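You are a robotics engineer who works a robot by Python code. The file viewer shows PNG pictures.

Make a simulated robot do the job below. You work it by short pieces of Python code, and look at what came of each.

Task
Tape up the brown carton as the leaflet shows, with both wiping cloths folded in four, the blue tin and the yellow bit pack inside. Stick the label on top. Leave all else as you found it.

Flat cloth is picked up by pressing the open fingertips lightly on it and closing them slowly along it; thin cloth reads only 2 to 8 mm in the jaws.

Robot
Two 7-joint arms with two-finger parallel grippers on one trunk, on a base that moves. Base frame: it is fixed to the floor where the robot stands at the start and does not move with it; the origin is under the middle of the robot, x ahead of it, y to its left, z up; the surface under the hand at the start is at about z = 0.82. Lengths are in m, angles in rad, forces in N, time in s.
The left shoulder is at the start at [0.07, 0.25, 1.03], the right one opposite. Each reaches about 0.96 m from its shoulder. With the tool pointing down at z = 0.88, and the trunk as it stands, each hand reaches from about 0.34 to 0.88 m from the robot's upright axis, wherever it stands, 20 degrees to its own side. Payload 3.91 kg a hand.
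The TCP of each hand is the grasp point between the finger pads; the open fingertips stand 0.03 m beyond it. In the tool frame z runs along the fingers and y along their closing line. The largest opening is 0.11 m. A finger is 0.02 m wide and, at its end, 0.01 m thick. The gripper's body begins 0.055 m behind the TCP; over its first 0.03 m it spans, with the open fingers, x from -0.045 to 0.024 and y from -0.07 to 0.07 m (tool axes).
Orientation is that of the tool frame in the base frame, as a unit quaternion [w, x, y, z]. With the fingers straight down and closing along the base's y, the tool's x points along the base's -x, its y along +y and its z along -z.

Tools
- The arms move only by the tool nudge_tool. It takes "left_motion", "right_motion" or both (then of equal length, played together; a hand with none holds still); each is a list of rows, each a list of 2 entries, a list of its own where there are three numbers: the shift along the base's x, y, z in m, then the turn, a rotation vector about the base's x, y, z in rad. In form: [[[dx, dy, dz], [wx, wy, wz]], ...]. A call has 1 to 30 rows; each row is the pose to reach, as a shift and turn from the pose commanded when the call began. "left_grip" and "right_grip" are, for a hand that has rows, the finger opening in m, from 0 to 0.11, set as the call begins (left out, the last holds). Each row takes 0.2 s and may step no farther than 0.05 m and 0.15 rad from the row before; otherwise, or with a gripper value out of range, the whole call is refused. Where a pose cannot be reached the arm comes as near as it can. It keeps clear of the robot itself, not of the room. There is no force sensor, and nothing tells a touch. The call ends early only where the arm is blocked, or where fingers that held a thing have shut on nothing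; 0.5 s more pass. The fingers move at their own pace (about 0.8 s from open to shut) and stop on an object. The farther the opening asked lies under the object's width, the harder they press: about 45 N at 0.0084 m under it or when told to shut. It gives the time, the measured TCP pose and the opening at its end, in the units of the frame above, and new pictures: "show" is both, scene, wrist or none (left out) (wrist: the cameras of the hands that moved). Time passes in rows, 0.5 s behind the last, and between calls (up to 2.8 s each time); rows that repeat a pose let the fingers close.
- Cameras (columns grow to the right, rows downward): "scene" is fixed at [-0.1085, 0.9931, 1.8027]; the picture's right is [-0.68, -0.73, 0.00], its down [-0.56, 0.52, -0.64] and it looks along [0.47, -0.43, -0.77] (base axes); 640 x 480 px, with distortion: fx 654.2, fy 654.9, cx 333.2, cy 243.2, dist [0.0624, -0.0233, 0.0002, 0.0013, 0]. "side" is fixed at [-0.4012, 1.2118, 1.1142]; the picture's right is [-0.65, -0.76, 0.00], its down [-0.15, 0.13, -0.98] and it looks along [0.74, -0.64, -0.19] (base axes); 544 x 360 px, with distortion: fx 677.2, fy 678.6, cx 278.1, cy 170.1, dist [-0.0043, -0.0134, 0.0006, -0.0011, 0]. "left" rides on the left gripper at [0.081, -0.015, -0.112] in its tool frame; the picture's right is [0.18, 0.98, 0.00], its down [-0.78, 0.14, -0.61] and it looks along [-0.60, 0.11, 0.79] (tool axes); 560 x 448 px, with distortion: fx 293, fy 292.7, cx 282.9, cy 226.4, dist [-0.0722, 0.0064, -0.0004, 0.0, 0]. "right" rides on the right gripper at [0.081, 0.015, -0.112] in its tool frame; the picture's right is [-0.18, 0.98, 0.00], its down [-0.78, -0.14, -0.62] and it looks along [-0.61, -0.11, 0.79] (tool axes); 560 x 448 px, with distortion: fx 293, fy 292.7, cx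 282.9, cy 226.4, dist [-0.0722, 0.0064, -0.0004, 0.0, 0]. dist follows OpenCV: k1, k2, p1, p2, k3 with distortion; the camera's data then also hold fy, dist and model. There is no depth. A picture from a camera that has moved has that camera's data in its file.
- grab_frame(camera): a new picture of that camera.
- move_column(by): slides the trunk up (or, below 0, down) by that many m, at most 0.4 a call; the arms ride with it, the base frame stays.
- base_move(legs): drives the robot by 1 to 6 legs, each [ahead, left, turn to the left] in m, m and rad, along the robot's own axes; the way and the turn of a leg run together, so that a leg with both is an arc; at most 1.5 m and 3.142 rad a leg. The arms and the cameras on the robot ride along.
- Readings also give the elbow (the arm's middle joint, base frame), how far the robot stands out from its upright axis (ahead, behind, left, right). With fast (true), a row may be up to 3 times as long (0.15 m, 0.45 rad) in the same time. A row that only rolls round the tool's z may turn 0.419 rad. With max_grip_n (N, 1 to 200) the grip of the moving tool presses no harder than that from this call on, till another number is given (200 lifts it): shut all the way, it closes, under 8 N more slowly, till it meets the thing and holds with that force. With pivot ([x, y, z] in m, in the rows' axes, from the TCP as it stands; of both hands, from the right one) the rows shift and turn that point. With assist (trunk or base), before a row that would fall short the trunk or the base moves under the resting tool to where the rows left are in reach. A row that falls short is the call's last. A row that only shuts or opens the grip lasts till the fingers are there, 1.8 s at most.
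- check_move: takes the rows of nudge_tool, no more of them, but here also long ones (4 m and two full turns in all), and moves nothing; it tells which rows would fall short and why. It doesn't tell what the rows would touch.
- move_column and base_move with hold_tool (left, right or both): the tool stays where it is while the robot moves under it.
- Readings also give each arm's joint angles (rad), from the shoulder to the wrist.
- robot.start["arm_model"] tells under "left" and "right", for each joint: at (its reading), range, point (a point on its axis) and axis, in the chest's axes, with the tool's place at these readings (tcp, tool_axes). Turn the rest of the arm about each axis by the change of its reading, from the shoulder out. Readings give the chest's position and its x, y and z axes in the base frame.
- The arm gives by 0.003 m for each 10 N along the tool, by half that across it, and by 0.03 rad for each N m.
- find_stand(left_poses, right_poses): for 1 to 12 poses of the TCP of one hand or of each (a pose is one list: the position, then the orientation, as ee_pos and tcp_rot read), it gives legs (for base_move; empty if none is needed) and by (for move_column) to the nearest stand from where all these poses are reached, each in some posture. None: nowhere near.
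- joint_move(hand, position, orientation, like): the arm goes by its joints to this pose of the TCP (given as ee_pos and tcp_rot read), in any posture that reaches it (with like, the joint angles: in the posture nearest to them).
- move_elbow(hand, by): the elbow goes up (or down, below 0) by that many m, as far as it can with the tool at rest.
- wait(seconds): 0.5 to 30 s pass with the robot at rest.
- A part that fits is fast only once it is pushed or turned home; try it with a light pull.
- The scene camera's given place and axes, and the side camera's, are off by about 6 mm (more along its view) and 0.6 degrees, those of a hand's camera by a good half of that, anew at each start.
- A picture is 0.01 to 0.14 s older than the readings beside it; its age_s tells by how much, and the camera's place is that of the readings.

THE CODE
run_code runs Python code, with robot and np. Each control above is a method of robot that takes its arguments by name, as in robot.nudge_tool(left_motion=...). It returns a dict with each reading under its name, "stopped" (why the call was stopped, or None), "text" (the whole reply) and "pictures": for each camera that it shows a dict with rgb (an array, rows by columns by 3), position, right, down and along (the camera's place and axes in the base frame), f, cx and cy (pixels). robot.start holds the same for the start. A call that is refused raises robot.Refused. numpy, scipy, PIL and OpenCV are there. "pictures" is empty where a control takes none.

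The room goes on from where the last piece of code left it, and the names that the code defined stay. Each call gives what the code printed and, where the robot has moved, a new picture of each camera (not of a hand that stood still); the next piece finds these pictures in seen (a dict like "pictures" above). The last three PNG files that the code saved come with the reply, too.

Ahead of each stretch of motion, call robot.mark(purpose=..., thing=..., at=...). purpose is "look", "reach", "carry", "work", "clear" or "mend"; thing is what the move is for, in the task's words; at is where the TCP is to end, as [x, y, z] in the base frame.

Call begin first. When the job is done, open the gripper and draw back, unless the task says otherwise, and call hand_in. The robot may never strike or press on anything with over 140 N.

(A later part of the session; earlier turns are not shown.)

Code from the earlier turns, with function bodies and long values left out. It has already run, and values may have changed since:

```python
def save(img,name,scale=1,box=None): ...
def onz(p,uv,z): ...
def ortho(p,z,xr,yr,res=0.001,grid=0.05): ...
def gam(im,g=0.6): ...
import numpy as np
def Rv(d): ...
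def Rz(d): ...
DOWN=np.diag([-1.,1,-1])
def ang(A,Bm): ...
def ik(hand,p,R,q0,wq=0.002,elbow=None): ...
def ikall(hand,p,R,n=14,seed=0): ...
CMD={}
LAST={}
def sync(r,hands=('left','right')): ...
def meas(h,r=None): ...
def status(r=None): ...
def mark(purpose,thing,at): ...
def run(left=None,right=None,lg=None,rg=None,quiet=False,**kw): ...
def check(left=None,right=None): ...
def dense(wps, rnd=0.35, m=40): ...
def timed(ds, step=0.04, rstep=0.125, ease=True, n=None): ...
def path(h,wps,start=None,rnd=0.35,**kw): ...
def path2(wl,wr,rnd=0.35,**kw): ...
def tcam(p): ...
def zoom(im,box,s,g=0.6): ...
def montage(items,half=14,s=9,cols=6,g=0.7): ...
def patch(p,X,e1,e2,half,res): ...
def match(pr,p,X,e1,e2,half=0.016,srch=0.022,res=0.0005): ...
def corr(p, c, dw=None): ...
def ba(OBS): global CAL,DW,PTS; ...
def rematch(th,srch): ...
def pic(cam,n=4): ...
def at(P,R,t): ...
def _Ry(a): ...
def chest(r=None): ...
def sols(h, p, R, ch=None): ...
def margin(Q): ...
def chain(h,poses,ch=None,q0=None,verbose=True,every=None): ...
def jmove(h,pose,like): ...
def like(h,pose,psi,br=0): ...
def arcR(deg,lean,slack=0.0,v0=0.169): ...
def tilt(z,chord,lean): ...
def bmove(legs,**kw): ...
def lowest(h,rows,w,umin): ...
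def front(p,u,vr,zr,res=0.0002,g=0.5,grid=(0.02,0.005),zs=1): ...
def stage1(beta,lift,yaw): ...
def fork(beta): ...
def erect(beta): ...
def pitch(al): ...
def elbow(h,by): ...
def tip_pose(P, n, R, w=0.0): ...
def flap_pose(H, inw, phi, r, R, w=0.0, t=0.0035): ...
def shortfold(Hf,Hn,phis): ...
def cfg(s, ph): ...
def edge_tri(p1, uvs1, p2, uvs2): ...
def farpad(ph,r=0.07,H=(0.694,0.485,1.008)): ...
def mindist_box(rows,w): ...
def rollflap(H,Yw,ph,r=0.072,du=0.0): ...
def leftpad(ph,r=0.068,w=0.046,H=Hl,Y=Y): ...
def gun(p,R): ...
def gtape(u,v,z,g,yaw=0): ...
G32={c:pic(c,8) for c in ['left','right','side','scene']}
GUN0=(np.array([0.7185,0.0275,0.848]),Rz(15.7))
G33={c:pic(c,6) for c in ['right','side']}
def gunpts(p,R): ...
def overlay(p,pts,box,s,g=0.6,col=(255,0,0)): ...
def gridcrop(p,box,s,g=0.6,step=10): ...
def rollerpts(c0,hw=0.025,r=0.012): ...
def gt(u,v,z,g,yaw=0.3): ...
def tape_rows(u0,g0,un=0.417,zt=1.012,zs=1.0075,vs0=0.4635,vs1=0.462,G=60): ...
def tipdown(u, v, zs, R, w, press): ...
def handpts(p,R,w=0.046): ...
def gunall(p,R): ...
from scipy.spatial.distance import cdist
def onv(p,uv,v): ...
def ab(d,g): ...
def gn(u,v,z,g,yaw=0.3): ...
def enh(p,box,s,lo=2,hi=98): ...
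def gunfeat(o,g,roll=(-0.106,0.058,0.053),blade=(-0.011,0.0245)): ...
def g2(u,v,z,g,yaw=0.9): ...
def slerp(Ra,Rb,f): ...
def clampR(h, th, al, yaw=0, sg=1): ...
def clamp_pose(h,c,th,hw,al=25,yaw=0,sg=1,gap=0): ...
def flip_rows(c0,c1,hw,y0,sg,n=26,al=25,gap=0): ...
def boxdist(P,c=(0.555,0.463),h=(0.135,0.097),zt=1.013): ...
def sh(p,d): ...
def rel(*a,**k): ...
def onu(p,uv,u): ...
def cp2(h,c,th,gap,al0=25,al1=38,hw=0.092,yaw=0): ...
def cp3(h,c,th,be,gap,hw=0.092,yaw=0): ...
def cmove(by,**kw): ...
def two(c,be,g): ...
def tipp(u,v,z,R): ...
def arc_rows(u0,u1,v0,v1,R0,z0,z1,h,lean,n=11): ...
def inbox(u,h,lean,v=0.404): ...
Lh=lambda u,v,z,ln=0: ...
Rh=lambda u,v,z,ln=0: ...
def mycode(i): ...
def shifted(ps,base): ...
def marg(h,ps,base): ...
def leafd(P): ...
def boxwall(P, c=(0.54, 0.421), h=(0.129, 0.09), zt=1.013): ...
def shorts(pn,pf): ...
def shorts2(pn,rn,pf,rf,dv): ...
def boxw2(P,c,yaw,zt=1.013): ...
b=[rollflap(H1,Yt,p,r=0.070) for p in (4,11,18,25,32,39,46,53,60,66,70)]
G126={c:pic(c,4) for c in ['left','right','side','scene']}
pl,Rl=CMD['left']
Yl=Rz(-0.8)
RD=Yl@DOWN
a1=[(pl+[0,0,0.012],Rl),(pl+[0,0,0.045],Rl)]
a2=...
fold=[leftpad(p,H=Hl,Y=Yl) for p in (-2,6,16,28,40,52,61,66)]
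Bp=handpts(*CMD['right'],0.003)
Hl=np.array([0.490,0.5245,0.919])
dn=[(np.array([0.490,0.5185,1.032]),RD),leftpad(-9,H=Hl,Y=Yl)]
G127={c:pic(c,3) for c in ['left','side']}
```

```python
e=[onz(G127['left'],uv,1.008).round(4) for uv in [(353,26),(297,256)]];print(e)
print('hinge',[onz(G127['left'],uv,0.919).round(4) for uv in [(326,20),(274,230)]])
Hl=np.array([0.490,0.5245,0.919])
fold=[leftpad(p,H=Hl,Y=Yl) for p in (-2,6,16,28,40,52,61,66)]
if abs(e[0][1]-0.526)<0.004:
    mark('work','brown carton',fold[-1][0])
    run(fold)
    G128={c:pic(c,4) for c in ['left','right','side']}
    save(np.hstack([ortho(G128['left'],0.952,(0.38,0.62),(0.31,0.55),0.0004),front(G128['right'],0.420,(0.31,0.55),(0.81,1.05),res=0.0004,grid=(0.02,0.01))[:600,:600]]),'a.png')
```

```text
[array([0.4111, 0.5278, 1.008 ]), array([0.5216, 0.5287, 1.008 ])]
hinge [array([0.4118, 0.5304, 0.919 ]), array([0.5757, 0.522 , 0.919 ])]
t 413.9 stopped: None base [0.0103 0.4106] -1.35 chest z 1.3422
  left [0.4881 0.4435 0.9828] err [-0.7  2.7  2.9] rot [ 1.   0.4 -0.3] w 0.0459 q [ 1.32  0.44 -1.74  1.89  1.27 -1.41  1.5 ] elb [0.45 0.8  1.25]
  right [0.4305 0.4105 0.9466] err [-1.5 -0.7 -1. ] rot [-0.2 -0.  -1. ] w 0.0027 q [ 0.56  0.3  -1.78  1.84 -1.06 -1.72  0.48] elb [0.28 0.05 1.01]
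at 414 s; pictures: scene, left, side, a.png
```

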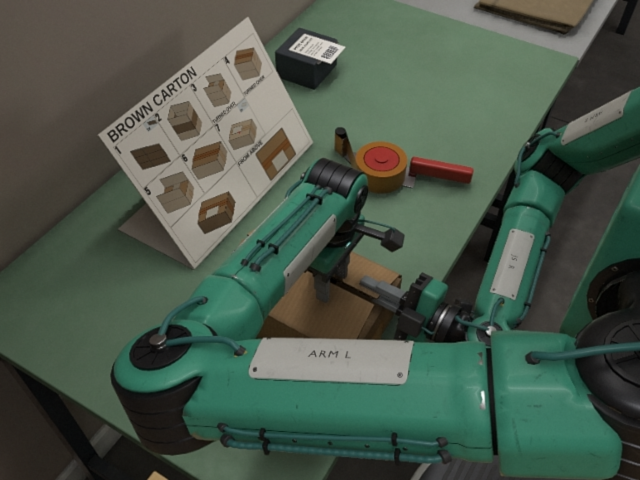

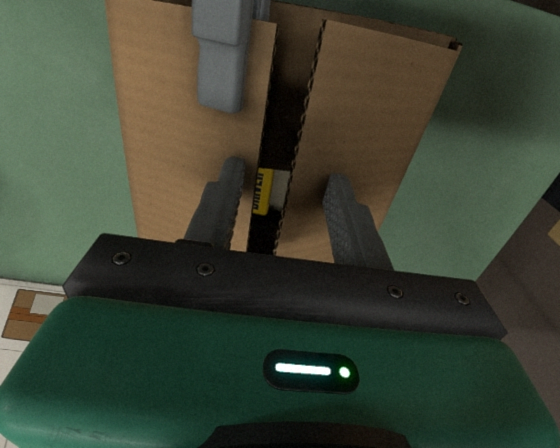

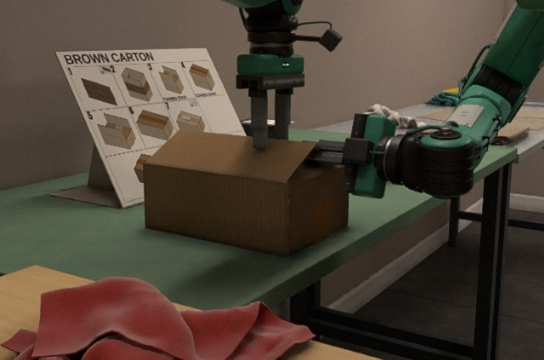

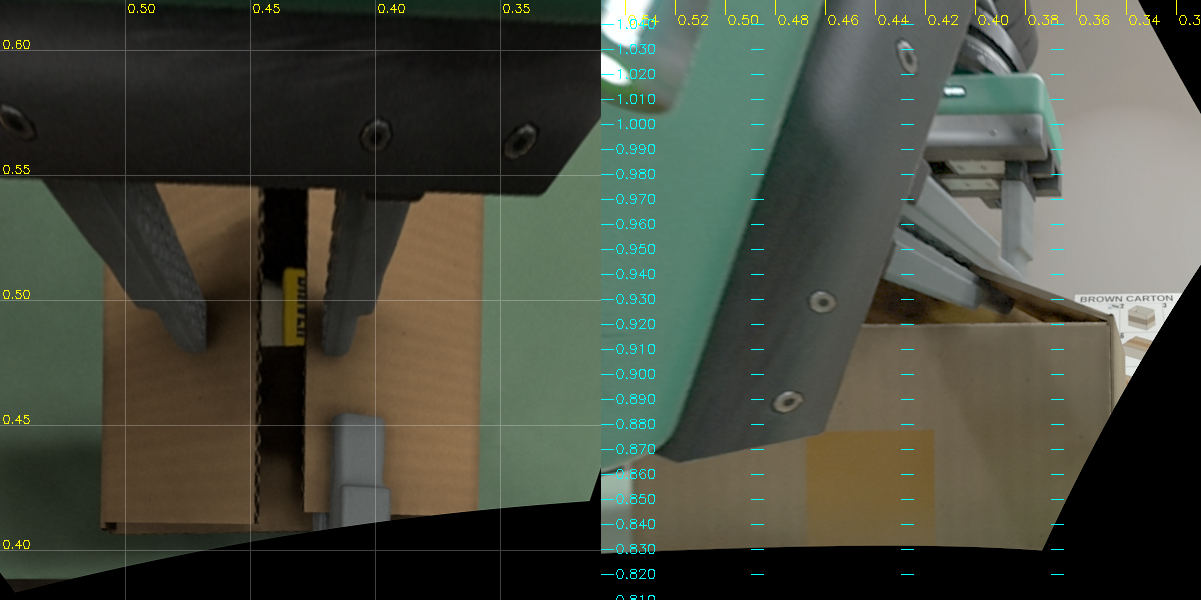

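```python
pr,Rr_=CMD['right'];pl,Rl=CMD['left']
gr=gun(*GUN0);print(gr[0]);pre=(gr[0]-0.085*gr[1][:,2],gr[1]);print(pre[0])
out=[(pr+[-0.018,0,0.0005],Rr_),(pr+[-0.038,0,0.0005],Rr_),(pr+[-0.048,-0.008,0.002],Rr_)]
toG=path('right',[(pr+[-0.05,-0.045,0.012],slerp(Rr_,gr[1],0.02)),((0.392,0.285,0.98),slerp(Rr_,gr[1],0.10)),((0.465,0.21,0.985),slerp(Rr_,gr[1],0.35)),((0.515,0.09,0.975),slerp(Rr_,gr[1],0.75)),pre],start=out[-1],rstep=0.14)
print(len(toG));check(None,out+toG)
A=handpts(pl,Rl,0.046)
for y in out+toG:
    Bp=handpts(*y,0.045);print(y[0].round(3),round(cdist(A,Bp).min(),3),boxw2(Bp,(0.546,0.436),0,0.95),Bp[:,2].min().round(3))
chain('right',out+toG+[gr],q0=np.array(LAST['r']['right_joint angles']),every=3);
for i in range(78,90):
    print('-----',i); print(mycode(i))
```

```text
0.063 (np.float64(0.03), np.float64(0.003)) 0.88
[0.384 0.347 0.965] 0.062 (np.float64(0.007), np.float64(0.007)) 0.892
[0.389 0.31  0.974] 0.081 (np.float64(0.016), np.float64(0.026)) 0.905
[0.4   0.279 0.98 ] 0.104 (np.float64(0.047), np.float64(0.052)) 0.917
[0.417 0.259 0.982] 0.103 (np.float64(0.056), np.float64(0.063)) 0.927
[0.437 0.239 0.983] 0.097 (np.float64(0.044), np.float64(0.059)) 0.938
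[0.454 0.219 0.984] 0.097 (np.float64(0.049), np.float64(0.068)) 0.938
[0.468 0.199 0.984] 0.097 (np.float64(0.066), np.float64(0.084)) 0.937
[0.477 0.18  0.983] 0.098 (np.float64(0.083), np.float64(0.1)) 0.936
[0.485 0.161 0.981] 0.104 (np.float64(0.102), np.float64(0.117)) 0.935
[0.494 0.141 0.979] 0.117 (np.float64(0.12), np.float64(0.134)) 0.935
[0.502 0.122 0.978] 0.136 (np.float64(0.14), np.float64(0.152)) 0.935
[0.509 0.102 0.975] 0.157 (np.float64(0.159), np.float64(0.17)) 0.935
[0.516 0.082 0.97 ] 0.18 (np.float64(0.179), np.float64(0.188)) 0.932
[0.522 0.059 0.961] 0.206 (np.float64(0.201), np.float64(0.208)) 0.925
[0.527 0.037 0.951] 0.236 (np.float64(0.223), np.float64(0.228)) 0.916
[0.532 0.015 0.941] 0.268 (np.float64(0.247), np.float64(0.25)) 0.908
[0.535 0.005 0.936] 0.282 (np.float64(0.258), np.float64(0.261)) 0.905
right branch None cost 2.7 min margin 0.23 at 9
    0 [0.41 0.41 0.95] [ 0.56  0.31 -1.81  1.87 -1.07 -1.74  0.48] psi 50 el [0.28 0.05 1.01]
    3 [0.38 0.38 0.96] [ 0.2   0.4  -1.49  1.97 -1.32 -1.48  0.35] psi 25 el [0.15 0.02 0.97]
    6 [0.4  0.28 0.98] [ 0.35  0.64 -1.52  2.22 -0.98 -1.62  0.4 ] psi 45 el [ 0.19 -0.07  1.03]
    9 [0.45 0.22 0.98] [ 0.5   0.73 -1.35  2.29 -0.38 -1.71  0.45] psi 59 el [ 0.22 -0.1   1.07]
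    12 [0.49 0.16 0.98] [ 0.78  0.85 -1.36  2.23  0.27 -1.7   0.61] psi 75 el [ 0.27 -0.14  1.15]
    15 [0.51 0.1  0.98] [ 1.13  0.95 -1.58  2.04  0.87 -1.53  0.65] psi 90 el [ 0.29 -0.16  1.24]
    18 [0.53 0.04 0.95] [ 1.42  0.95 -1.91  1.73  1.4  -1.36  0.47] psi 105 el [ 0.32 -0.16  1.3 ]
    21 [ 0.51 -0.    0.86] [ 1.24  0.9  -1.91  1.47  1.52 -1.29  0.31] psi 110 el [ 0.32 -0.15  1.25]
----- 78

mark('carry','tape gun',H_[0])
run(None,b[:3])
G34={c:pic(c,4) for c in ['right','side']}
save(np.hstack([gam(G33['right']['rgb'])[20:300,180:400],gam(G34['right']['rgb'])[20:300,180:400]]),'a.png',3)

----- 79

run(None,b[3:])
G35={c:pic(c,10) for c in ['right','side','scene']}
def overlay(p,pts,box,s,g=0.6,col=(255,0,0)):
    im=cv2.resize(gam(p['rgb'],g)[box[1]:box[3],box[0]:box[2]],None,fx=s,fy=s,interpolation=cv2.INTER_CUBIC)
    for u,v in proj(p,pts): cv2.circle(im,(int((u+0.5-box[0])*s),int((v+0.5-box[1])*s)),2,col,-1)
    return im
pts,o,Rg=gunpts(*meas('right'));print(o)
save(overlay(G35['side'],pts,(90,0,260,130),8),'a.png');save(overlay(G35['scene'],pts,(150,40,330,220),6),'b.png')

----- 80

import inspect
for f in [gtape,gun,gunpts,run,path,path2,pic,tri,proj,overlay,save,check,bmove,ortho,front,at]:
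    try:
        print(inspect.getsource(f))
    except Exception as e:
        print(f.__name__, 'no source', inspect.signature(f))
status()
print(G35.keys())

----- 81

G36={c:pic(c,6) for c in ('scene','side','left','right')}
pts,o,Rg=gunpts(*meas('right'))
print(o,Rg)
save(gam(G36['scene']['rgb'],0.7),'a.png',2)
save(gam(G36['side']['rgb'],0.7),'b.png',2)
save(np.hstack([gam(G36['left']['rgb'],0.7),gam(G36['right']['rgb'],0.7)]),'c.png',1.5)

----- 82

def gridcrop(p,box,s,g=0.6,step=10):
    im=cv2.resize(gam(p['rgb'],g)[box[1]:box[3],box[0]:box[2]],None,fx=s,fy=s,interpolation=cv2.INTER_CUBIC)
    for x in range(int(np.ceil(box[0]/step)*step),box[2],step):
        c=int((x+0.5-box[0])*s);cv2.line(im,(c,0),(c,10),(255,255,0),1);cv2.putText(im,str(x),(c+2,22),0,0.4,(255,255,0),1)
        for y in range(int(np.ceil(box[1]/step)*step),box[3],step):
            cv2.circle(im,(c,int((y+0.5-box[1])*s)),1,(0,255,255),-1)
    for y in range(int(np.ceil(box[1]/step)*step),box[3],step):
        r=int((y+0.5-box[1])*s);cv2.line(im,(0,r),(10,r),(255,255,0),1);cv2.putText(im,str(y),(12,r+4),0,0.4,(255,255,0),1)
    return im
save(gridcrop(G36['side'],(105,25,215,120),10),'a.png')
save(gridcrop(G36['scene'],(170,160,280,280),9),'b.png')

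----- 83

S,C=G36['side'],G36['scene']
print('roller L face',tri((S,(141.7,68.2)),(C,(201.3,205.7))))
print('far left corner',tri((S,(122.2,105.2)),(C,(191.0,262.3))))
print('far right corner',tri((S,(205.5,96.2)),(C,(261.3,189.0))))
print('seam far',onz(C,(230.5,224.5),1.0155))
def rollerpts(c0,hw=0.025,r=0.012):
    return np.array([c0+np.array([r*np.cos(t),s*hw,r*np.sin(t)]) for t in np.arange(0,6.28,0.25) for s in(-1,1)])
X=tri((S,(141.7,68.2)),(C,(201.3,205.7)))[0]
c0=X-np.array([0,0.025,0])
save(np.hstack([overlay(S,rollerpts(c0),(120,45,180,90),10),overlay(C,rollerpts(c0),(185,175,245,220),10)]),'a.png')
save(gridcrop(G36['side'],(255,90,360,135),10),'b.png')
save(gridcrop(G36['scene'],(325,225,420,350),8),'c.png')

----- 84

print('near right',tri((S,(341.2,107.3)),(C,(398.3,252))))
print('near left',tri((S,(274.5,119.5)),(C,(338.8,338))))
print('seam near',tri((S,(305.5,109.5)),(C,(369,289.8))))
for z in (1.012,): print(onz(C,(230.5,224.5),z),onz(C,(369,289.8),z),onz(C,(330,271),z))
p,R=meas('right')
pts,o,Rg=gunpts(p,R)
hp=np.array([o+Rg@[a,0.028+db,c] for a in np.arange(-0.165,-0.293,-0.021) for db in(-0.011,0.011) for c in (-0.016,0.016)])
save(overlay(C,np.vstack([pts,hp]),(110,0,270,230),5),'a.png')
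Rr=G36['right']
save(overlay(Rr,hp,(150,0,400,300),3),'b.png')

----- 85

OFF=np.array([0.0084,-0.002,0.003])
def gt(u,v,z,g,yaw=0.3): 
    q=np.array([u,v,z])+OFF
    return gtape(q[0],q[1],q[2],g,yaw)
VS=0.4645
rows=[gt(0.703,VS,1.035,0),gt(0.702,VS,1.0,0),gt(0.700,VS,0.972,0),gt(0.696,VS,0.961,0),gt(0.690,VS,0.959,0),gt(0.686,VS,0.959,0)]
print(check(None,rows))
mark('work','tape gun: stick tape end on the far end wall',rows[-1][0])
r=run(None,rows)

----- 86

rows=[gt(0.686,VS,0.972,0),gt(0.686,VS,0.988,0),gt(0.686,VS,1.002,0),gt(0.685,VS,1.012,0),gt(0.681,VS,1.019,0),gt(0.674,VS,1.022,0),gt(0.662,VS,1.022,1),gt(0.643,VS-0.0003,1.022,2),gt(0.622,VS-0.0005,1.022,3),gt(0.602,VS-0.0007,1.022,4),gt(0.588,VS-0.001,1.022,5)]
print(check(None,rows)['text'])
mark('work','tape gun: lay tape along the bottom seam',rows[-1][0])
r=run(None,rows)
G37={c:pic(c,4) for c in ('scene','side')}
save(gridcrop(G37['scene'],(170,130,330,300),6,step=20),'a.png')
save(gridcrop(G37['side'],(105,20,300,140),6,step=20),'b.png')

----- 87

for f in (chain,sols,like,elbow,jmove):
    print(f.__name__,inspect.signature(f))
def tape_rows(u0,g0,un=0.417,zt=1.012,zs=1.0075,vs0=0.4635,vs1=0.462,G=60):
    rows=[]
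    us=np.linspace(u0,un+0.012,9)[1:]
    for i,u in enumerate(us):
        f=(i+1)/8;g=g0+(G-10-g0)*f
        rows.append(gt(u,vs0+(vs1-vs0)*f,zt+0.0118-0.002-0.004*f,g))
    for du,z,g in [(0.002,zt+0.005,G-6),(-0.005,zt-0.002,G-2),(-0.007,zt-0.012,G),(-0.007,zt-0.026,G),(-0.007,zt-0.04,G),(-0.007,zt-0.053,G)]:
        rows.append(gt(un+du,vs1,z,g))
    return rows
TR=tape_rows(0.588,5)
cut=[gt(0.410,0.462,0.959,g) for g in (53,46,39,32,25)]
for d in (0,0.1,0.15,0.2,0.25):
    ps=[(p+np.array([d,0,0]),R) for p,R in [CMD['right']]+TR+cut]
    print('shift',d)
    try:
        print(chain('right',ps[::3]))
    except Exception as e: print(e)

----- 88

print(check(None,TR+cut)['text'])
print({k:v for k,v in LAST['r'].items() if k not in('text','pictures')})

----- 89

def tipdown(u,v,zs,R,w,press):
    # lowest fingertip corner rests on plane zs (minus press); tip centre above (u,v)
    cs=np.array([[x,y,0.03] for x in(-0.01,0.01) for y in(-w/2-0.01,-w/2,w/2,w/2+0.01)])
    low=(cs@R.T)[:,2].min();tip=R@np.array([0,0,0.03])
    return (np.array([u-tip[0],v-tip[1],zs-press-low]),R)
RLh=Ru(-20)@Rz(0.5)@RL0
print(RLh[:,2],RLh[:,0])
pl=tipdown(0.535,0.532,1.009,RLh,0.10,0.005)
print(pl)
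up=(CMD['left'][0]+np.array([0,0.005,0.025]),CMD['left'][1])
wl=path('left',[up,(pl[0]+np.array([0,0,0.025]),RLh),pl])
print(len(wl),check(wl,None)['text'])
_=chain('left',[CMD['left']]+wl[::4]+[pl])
at 414 s; pictures: scene, side
```

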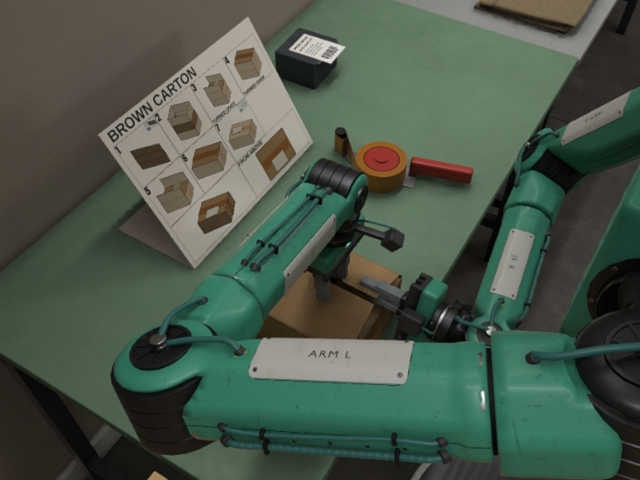

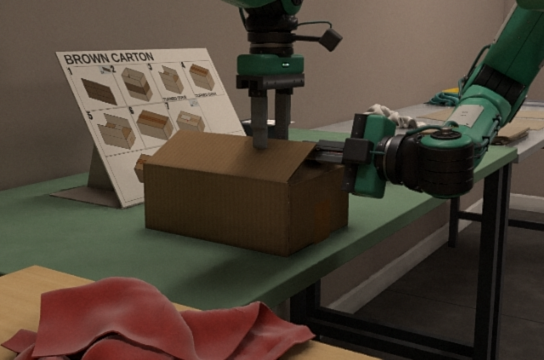

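```python
r=check(None,out+toG);print(len(toG),[p.round(3).tolist() for p,_ in out+toG[:3]])
if 'every row' in r['text']:
    mark('clear','brown carton',out[-1][0])
    run(None,[(pr,Rr_)],rg=0.0125,quiet=True)
    l72=leftpad(71,H=Hl,Y=Yl);print(l72[0])
    run([(pl,Rl),(pl,Rl),(l72[0]+[0,0.001,0],Rl)],out)
    G129={c:pic(c,3) for c in ['left','right','side']}
    save(np.hstack([gam(G129['left']['rgb'],0.55),gam(G129['right']['rgb'],0.55)]),'b.png',1.4)
```

```text
every row is in reach
18 [[0.414, 0.411, 0.948], [0.394, 0.411, 0.948], [0.384, 0.403, 0.95], [0.383, 0.383, 0.955], [0.384, 0.347, 0.965], [0.389, 0.31, 0.974]]
[0.4888 0.4384 0.9744]
t 416.3 stopped: None base [0.0103 0.4106] -1.35 chest z 1.3426
  left [0.4881 0.4403 0.9783] err [-0.7  1.   3.9] rot [ 0.6  0.4 -0.3] w 0.0456 q [ 1.31  0.43 -1.74  1.88  1.26 -1.4   1.5 ] elb [0.45 0.8  1.24]
  right [0.3822 0.4034 0.9495] err [-1.8  0.2 -0.1] rot [-0.3 -0.  -0.4] w 0.0126 q [ 0.44  0.34 -1.76  1.91 -1.19 -1.72  0.41] elb [0.23 0.04 0.99]
at 416 s; pictures: scene, right, left, side, b.png
```

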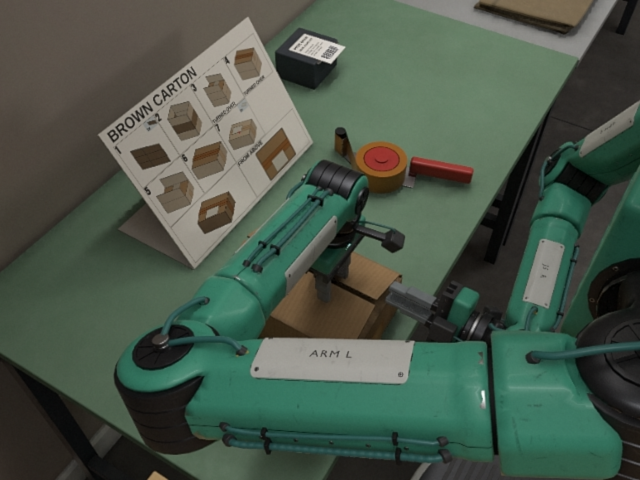

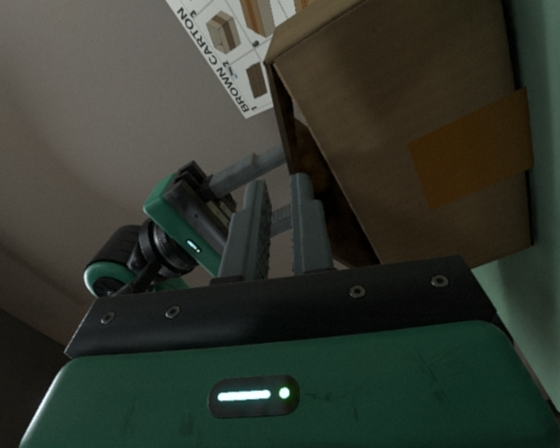

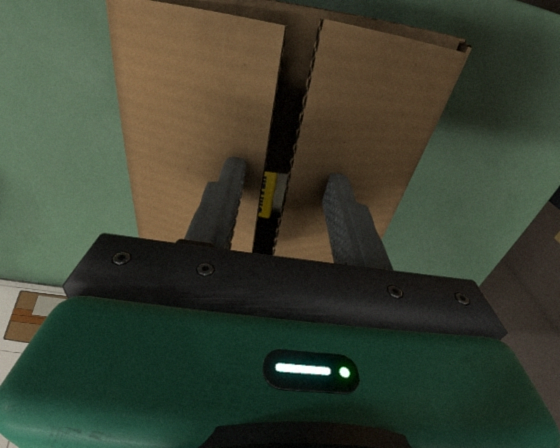

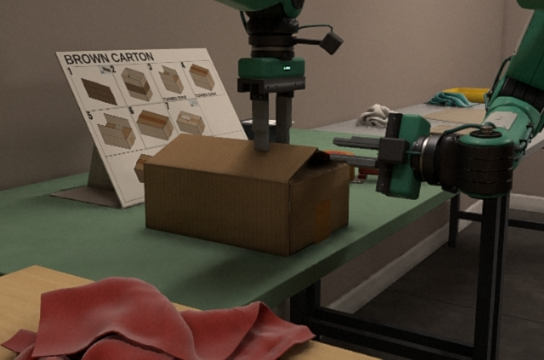

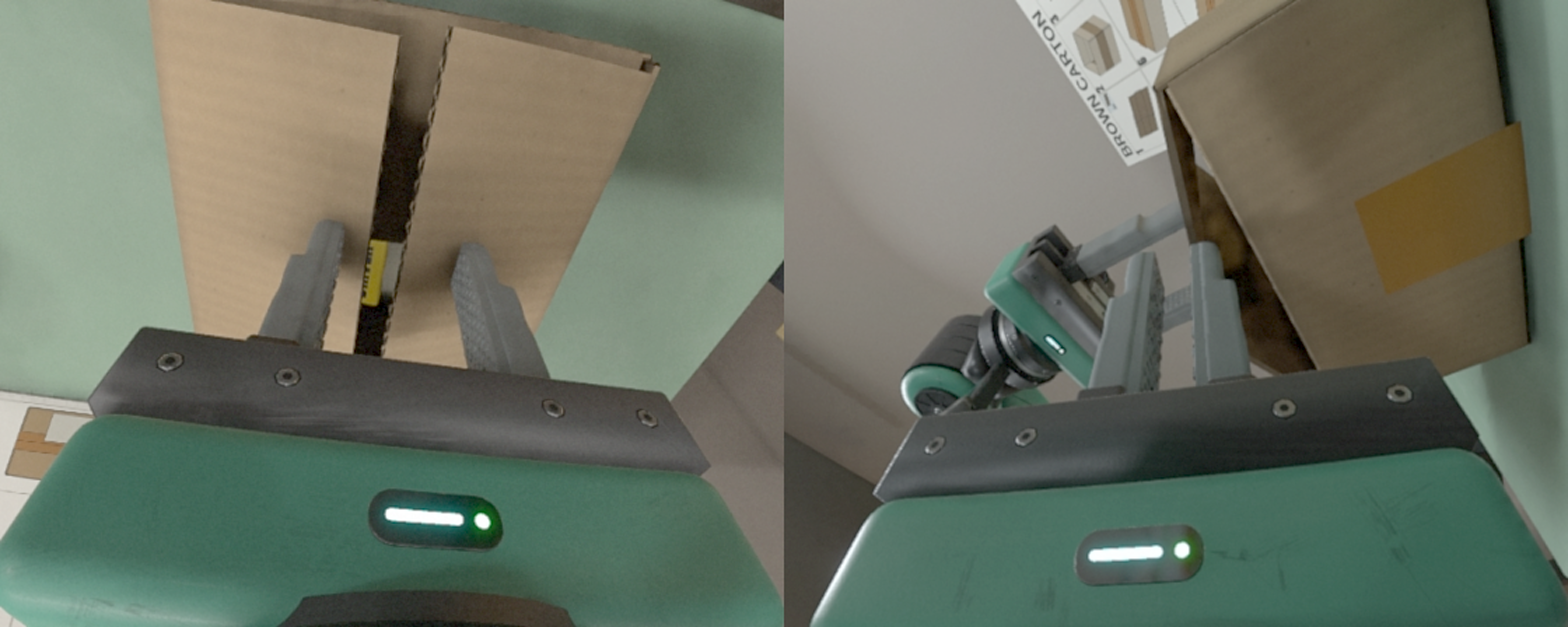

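```python
a=[(np.array([0.489,0.4385,0.967]),Rl),(np.array([0.489,0.438,0.959]),Rl),(np.array([0.489,0.4375,0.952]),Rl),(np.array([0.489,0.437,0.947]),Rl),(np.array([0.489,0.437,0.944]),Rl)]
mark('reach','tape gun',pre[0])
run(a,toG,max_grip_n=200)
G130={c:pic(c,6) for c in ['left','right','side','scene']}
save(np.hstack([ortho(G130['left'],0.924,(0.39,0.63),(0.32,0.56),0.0003),ortho(G130['right'],0.863,(0.39,0.63),(-0.06,0.10),0.0003)]),'a.png')
save(gridcrop(G130['side'],(125,130,385,265),5,g=0.55),'c.png')
save(np.hstack([ortho(G32['right'],0.863,(0.39,0.63),(-0.06,0.10),0.0003),ortho(G130['right'],0.863,(0.39,0.63),(-0.06,0.10),0.0003)]),'b.png')
```

```text
t 421.0 stopped: None base [0.0103 0.4106] -1.35 chest z 1.3411
  left [0.4879 0.4363 0.9528] err [-1.1 -0.7  8.8] rot [ 0.2  0.4 -0.4] w 0.0447 q [ 1.27  0.42 -1.76  1.85  1.22 -1.36  1.49] elb [0.45 0.79 1.23]
  right [0.5337 0.0051 0.9358] err [-1.1  0.2 -0.6] rot [-0.2  0.   0.3] w 0.0126 q [ 0.73  0.86 -0.92  1.55  1.14 -1.86  0.24] elb [ 0.26 -0.14  1.15]
at 421 s; pictures: scene, right, left, side, a.png, c.png, b.png
```

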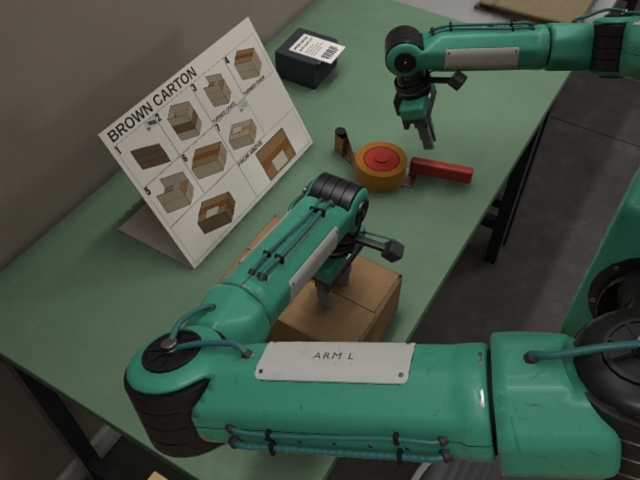

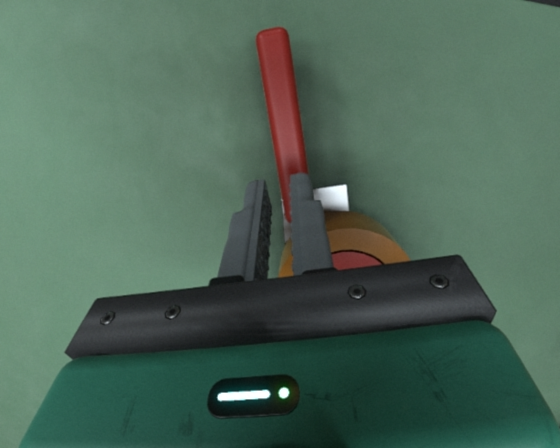

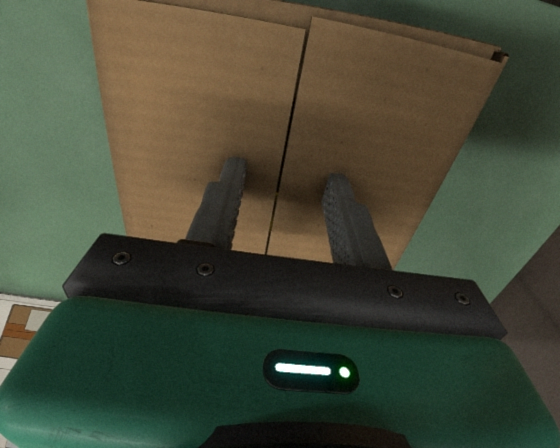

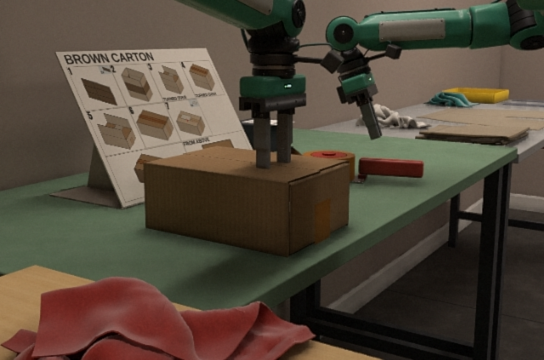

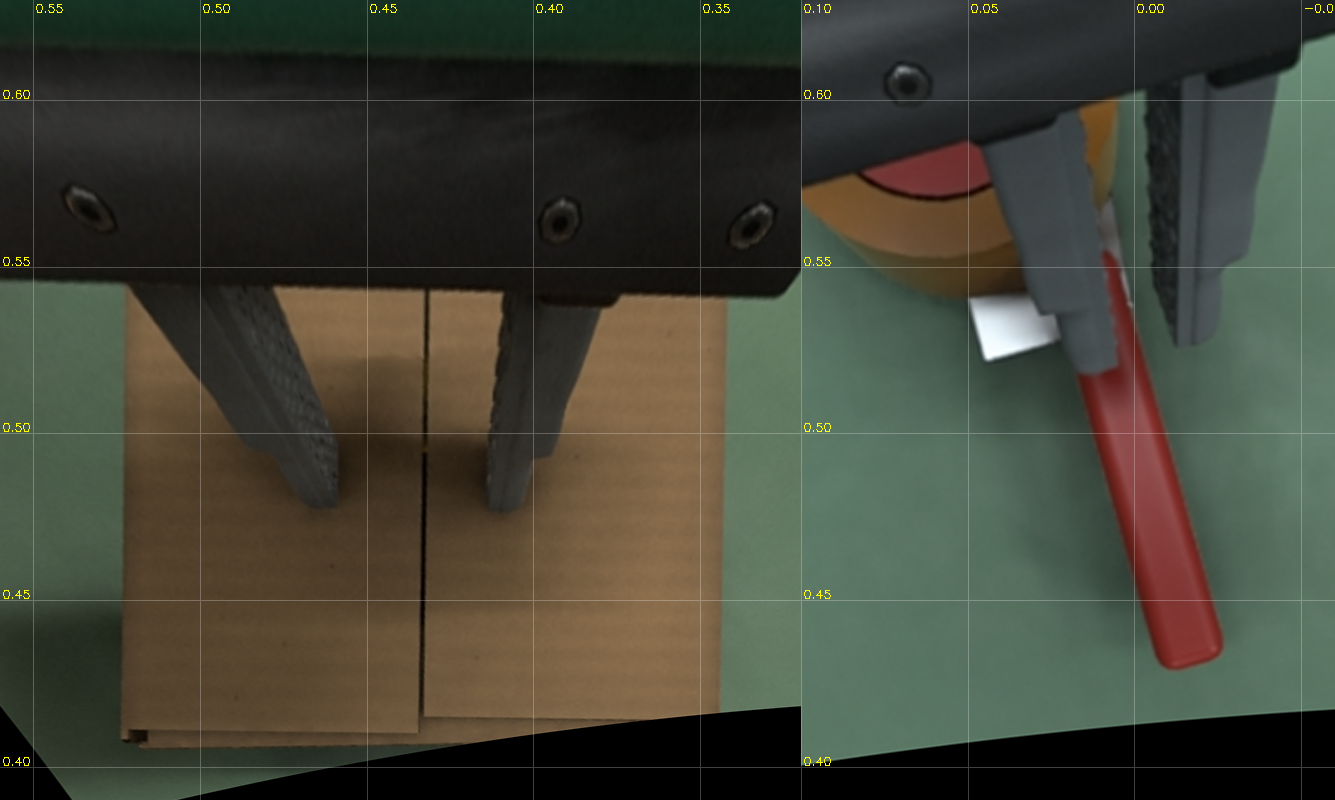

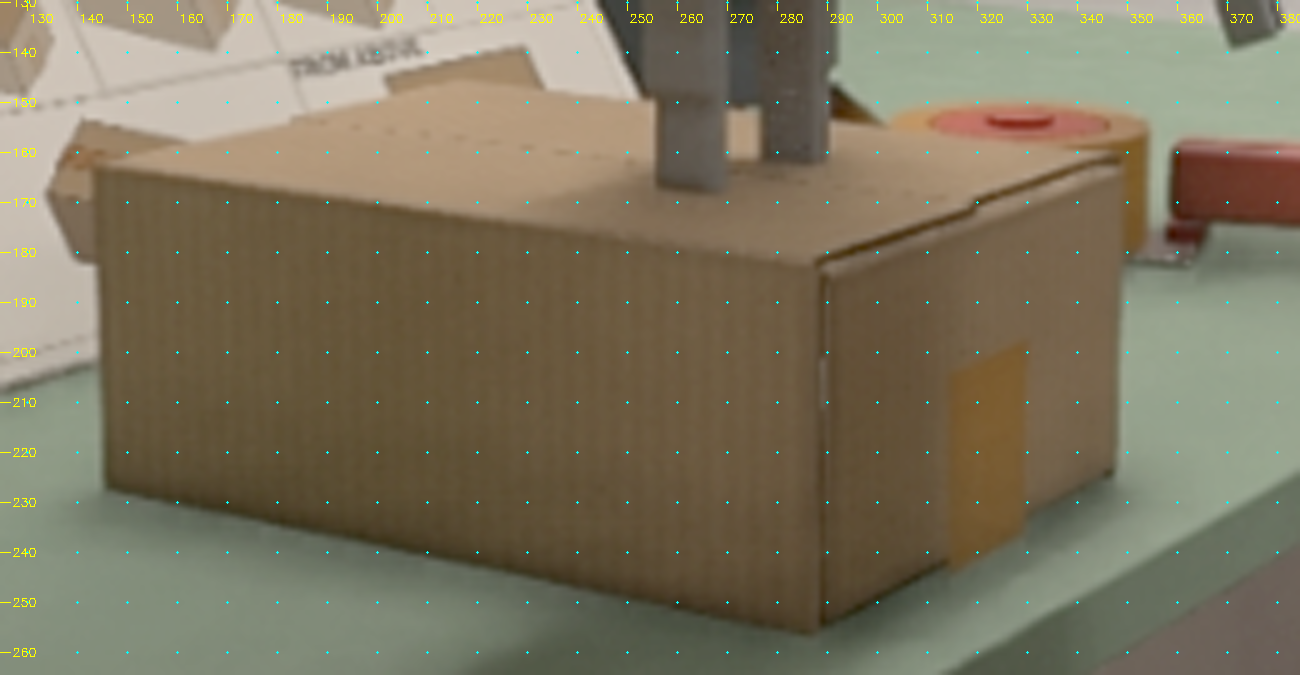

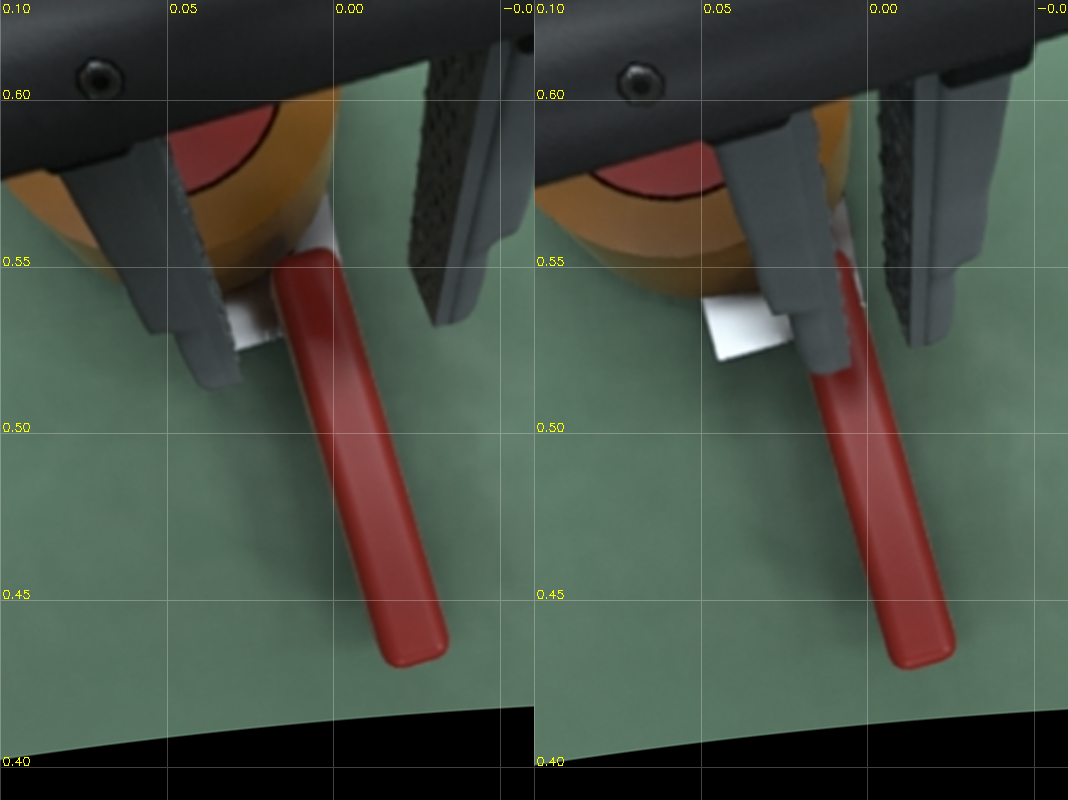

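```python
GUN1=(np.array([0.7185,0.0310,0.848]),Rz(14.8));gr=gun(*GUN1);print(gr[0])
zz=gr[1][:,2]
b=[(gr[0]-d*zz,gr[1]) for d in (0.07,0.045,0.02,0.005,0.0)]
check(None,b)
mark('reach','tape gun',gr[0])
run(None,b,rg=0.045,quiet=True)
run(None,[gr],rg=0.0,max_grip_n=200)
G131={c:pic(c,6) for c in ['right','side']}
save(np.hstack([gam(G33['right']['rgb'])[20:300,180:400],gam(G131['right']['rgb'])[20:300,180:400]]),'a.png',3)
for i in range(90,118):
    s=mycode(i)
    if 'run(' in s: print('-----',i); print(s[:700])
```

```text
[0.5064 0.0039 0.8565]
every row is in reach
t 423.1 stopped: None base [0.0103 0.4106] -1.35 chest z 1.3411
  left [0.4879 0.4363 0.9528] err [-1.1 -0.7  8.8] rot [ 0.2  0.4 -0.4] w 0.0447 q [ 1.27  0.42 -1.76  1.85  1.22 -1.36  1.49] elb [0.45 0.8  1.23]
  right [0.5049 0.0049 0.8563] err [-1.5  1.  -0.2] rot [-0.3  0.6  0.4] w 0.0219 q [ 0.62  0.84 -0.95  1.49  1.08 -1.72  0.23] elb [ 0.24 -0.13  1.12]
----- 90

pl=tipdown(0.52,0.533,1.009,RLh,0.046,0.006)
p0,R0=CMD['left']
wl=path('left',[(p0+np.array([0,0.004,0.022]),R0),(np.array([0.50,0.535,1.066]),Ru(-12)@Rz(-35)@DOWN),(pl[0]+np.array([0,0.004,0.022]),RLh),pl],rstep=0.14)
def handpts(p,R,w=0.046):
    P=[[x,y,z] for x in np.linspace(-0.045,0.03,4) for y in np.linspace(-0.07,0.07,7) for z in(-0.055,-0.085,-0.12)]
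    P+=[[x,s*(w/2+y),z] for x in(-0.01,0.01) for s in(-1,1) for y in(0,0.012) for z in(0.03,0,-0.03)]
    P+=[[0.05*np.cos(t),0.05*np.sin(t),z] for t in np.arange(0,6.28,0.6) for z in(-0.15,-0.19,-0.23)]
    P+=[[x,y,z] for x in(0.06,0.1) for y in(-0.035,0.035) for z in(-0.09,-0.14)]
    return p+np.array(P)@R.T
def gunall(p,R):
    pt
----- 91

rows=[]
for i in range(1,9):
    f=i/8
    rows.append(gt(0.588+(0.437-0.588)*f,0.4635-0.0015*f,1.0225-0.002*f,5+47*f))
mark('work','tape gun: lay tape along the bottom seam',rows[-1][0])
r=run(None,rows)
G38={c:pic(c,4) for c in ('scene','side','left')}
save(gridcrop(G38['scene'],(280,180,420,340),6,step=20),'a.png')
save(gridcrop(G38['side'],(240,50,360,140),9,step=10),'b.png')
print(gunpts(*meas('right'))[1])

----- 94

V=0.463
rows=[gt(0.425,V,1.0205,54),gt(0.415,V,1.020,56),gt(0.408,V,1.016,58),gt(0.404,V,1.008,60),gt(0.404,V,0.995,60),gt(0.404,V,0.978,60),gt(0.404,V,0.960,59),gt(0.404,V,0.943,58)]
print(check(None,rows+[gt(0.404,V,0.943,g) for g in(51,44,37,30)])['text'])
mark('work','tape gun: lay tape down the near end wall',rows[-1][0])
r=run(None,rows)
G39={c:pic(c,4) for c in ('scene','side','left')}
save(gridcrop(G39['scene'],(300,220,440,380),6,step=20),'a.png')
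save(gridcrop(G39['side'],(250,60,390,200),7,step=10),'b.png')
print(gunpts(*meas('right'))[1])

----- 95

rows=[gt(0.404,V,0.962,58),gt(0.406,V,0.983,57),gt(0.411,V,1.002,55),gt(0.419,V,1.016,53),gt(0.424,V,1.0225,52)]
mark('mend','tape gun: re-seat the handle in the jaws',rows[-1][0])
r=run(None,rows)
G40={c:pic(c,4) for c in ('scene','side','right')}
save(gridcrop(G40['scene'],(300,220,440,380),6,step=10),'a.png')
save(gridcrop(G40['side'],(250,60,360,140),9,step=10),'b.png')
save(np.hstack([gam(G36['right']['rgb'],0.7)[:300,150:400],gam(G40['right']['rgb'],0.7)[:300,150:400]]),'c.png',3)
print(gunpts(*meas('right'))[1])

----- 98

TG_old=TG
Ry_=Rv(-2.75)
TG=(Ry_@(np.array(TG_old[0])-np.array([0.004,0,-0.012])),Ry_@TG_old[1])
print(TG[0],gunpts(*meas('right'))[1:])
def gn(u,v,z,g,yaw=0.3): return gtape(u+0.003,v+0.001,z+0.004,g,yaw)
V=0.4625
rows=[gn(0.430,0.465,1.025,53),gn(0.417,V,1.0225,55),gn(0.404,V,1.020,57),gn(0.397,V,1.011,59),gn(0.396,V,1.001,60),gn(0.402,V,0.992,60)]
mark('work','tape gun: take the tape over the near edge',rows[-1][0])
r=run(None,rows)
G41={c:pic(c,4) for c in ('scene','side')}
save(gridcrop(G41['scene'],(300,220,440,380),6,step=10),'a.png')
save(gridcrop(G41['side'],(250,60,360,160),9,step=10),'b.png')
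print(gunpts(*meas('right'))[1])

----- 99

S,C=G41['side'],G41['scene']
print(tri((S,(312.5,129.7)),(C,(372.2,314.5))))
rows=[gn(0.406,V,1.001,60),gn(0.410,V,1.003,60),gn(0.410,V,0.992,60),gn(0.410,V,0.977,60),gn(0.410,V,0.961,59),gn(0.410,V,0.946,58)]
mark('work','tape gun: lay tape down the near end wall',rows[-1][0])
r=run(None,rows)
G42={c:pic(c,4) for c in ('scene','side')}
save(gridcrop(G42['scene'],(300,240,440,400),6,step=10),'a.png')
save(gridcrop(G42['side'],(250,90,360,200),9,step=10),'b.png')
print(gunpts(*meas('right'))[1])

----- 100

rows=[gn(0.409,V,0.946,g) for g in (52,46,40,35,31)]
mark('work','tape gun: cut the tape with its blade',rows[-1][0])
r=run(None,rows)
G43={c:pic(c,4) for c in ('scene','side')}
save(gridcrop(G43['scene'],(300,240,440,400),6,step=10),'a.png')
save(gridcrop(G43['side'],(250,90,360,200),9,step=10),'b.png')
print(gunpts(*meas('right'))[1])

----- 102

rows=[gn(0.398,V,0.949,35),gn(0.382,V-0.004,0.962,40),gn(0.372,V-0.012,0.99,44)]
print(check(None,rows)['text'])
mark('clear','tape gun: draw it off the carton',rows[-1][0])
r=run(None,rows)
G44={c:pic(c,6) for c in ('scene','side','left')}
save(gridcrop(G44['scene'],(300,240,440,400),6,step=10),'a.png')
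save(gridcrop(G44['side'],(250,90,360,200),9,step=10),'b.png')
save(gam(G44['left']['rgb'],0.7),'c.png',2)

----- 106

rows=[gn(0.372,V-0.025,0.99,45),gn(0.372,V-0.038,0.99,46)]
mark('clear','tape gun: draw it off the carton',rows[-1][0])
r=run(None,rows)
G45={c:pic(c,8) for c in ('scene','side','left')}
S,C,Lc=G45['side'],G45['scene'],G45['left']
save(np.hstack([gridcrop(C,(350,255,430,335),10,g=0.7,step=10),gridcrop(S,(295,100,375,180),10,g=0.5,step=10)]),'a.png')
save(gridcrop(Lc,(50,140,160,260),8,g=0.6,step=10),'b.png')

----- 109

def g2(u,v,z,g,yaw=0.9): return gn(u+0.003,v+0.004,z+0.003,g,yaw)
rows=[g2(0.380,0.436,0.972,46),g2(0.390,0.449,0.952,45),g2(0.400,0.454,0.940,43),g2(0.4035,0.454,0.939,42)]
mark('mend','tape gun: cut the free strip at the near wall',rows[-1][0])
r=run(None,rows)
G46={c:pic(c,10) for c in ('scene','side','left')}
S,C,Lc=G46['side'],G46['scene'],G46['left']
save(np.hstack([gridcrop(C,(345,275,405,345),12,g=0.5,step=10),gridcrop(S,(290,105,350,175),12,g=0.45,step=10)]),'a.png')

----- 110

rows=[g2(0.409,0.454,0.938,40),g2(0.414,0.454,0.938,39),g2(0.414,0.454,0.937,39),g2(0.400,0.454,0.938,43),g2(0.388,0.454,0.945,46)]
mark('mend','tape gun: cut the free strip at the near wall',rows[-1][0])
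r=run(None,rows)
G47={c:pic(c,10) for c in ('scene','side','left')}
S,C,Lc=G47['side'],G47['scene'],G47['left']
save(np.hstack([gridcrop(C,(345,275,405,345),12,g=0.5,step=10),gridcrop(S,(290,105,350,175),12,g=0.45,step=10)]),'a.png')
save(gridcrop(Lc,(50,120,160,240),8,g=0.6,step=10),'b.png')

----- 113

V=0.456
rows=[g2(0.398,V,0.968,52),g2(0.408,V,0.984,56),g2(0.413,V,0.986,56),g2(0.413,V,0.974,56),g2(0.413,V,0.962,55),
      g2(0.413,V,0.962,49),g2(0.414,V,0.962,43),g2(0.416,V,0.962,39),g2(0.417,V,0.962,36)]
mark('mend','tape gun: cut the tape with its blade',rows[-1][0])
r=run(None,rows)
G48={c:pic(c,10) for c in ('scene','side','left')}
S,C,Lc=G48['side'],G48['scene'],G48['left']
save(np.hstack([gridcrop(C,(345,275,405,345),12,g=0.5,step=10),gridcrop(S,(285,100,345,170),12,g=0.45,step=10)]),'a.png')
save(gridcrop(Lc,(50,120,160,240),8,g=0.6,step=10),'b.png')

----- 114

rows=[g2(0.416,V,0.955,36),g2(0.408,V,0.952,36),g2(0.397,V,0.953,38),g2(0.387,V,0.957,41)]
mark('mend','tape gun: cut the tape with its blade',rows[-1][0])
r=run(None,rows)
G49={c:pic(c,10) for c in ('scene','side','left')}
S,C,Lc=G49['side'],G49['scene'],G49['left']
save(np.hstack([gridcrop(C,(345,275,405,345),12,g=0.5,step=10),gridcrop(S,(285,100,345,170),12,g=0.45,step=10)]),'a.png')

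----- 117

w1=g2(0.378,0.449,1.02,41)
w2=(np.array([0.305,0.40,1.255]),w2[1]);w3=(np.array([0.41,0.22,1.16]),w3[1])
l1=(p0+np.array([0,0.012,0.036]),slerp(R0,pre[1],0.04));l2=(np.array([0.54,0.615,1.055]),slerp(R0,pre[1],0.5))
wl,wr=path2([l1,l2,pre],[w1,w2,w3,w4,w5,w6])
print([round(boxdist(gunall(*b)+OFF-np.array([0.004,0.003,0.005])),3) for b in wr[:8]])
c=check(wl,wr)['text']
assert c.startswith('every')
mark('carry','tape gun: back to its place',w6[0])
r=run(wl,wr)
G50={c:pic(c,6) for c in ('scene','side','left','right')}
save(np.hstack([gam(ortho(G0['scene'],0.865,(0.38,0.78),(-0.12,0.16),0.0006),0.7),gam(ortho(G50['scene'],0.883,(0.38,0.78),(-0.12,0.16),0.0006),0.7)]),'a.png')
at 423 s; pictures: scene, right, side, a.png
```

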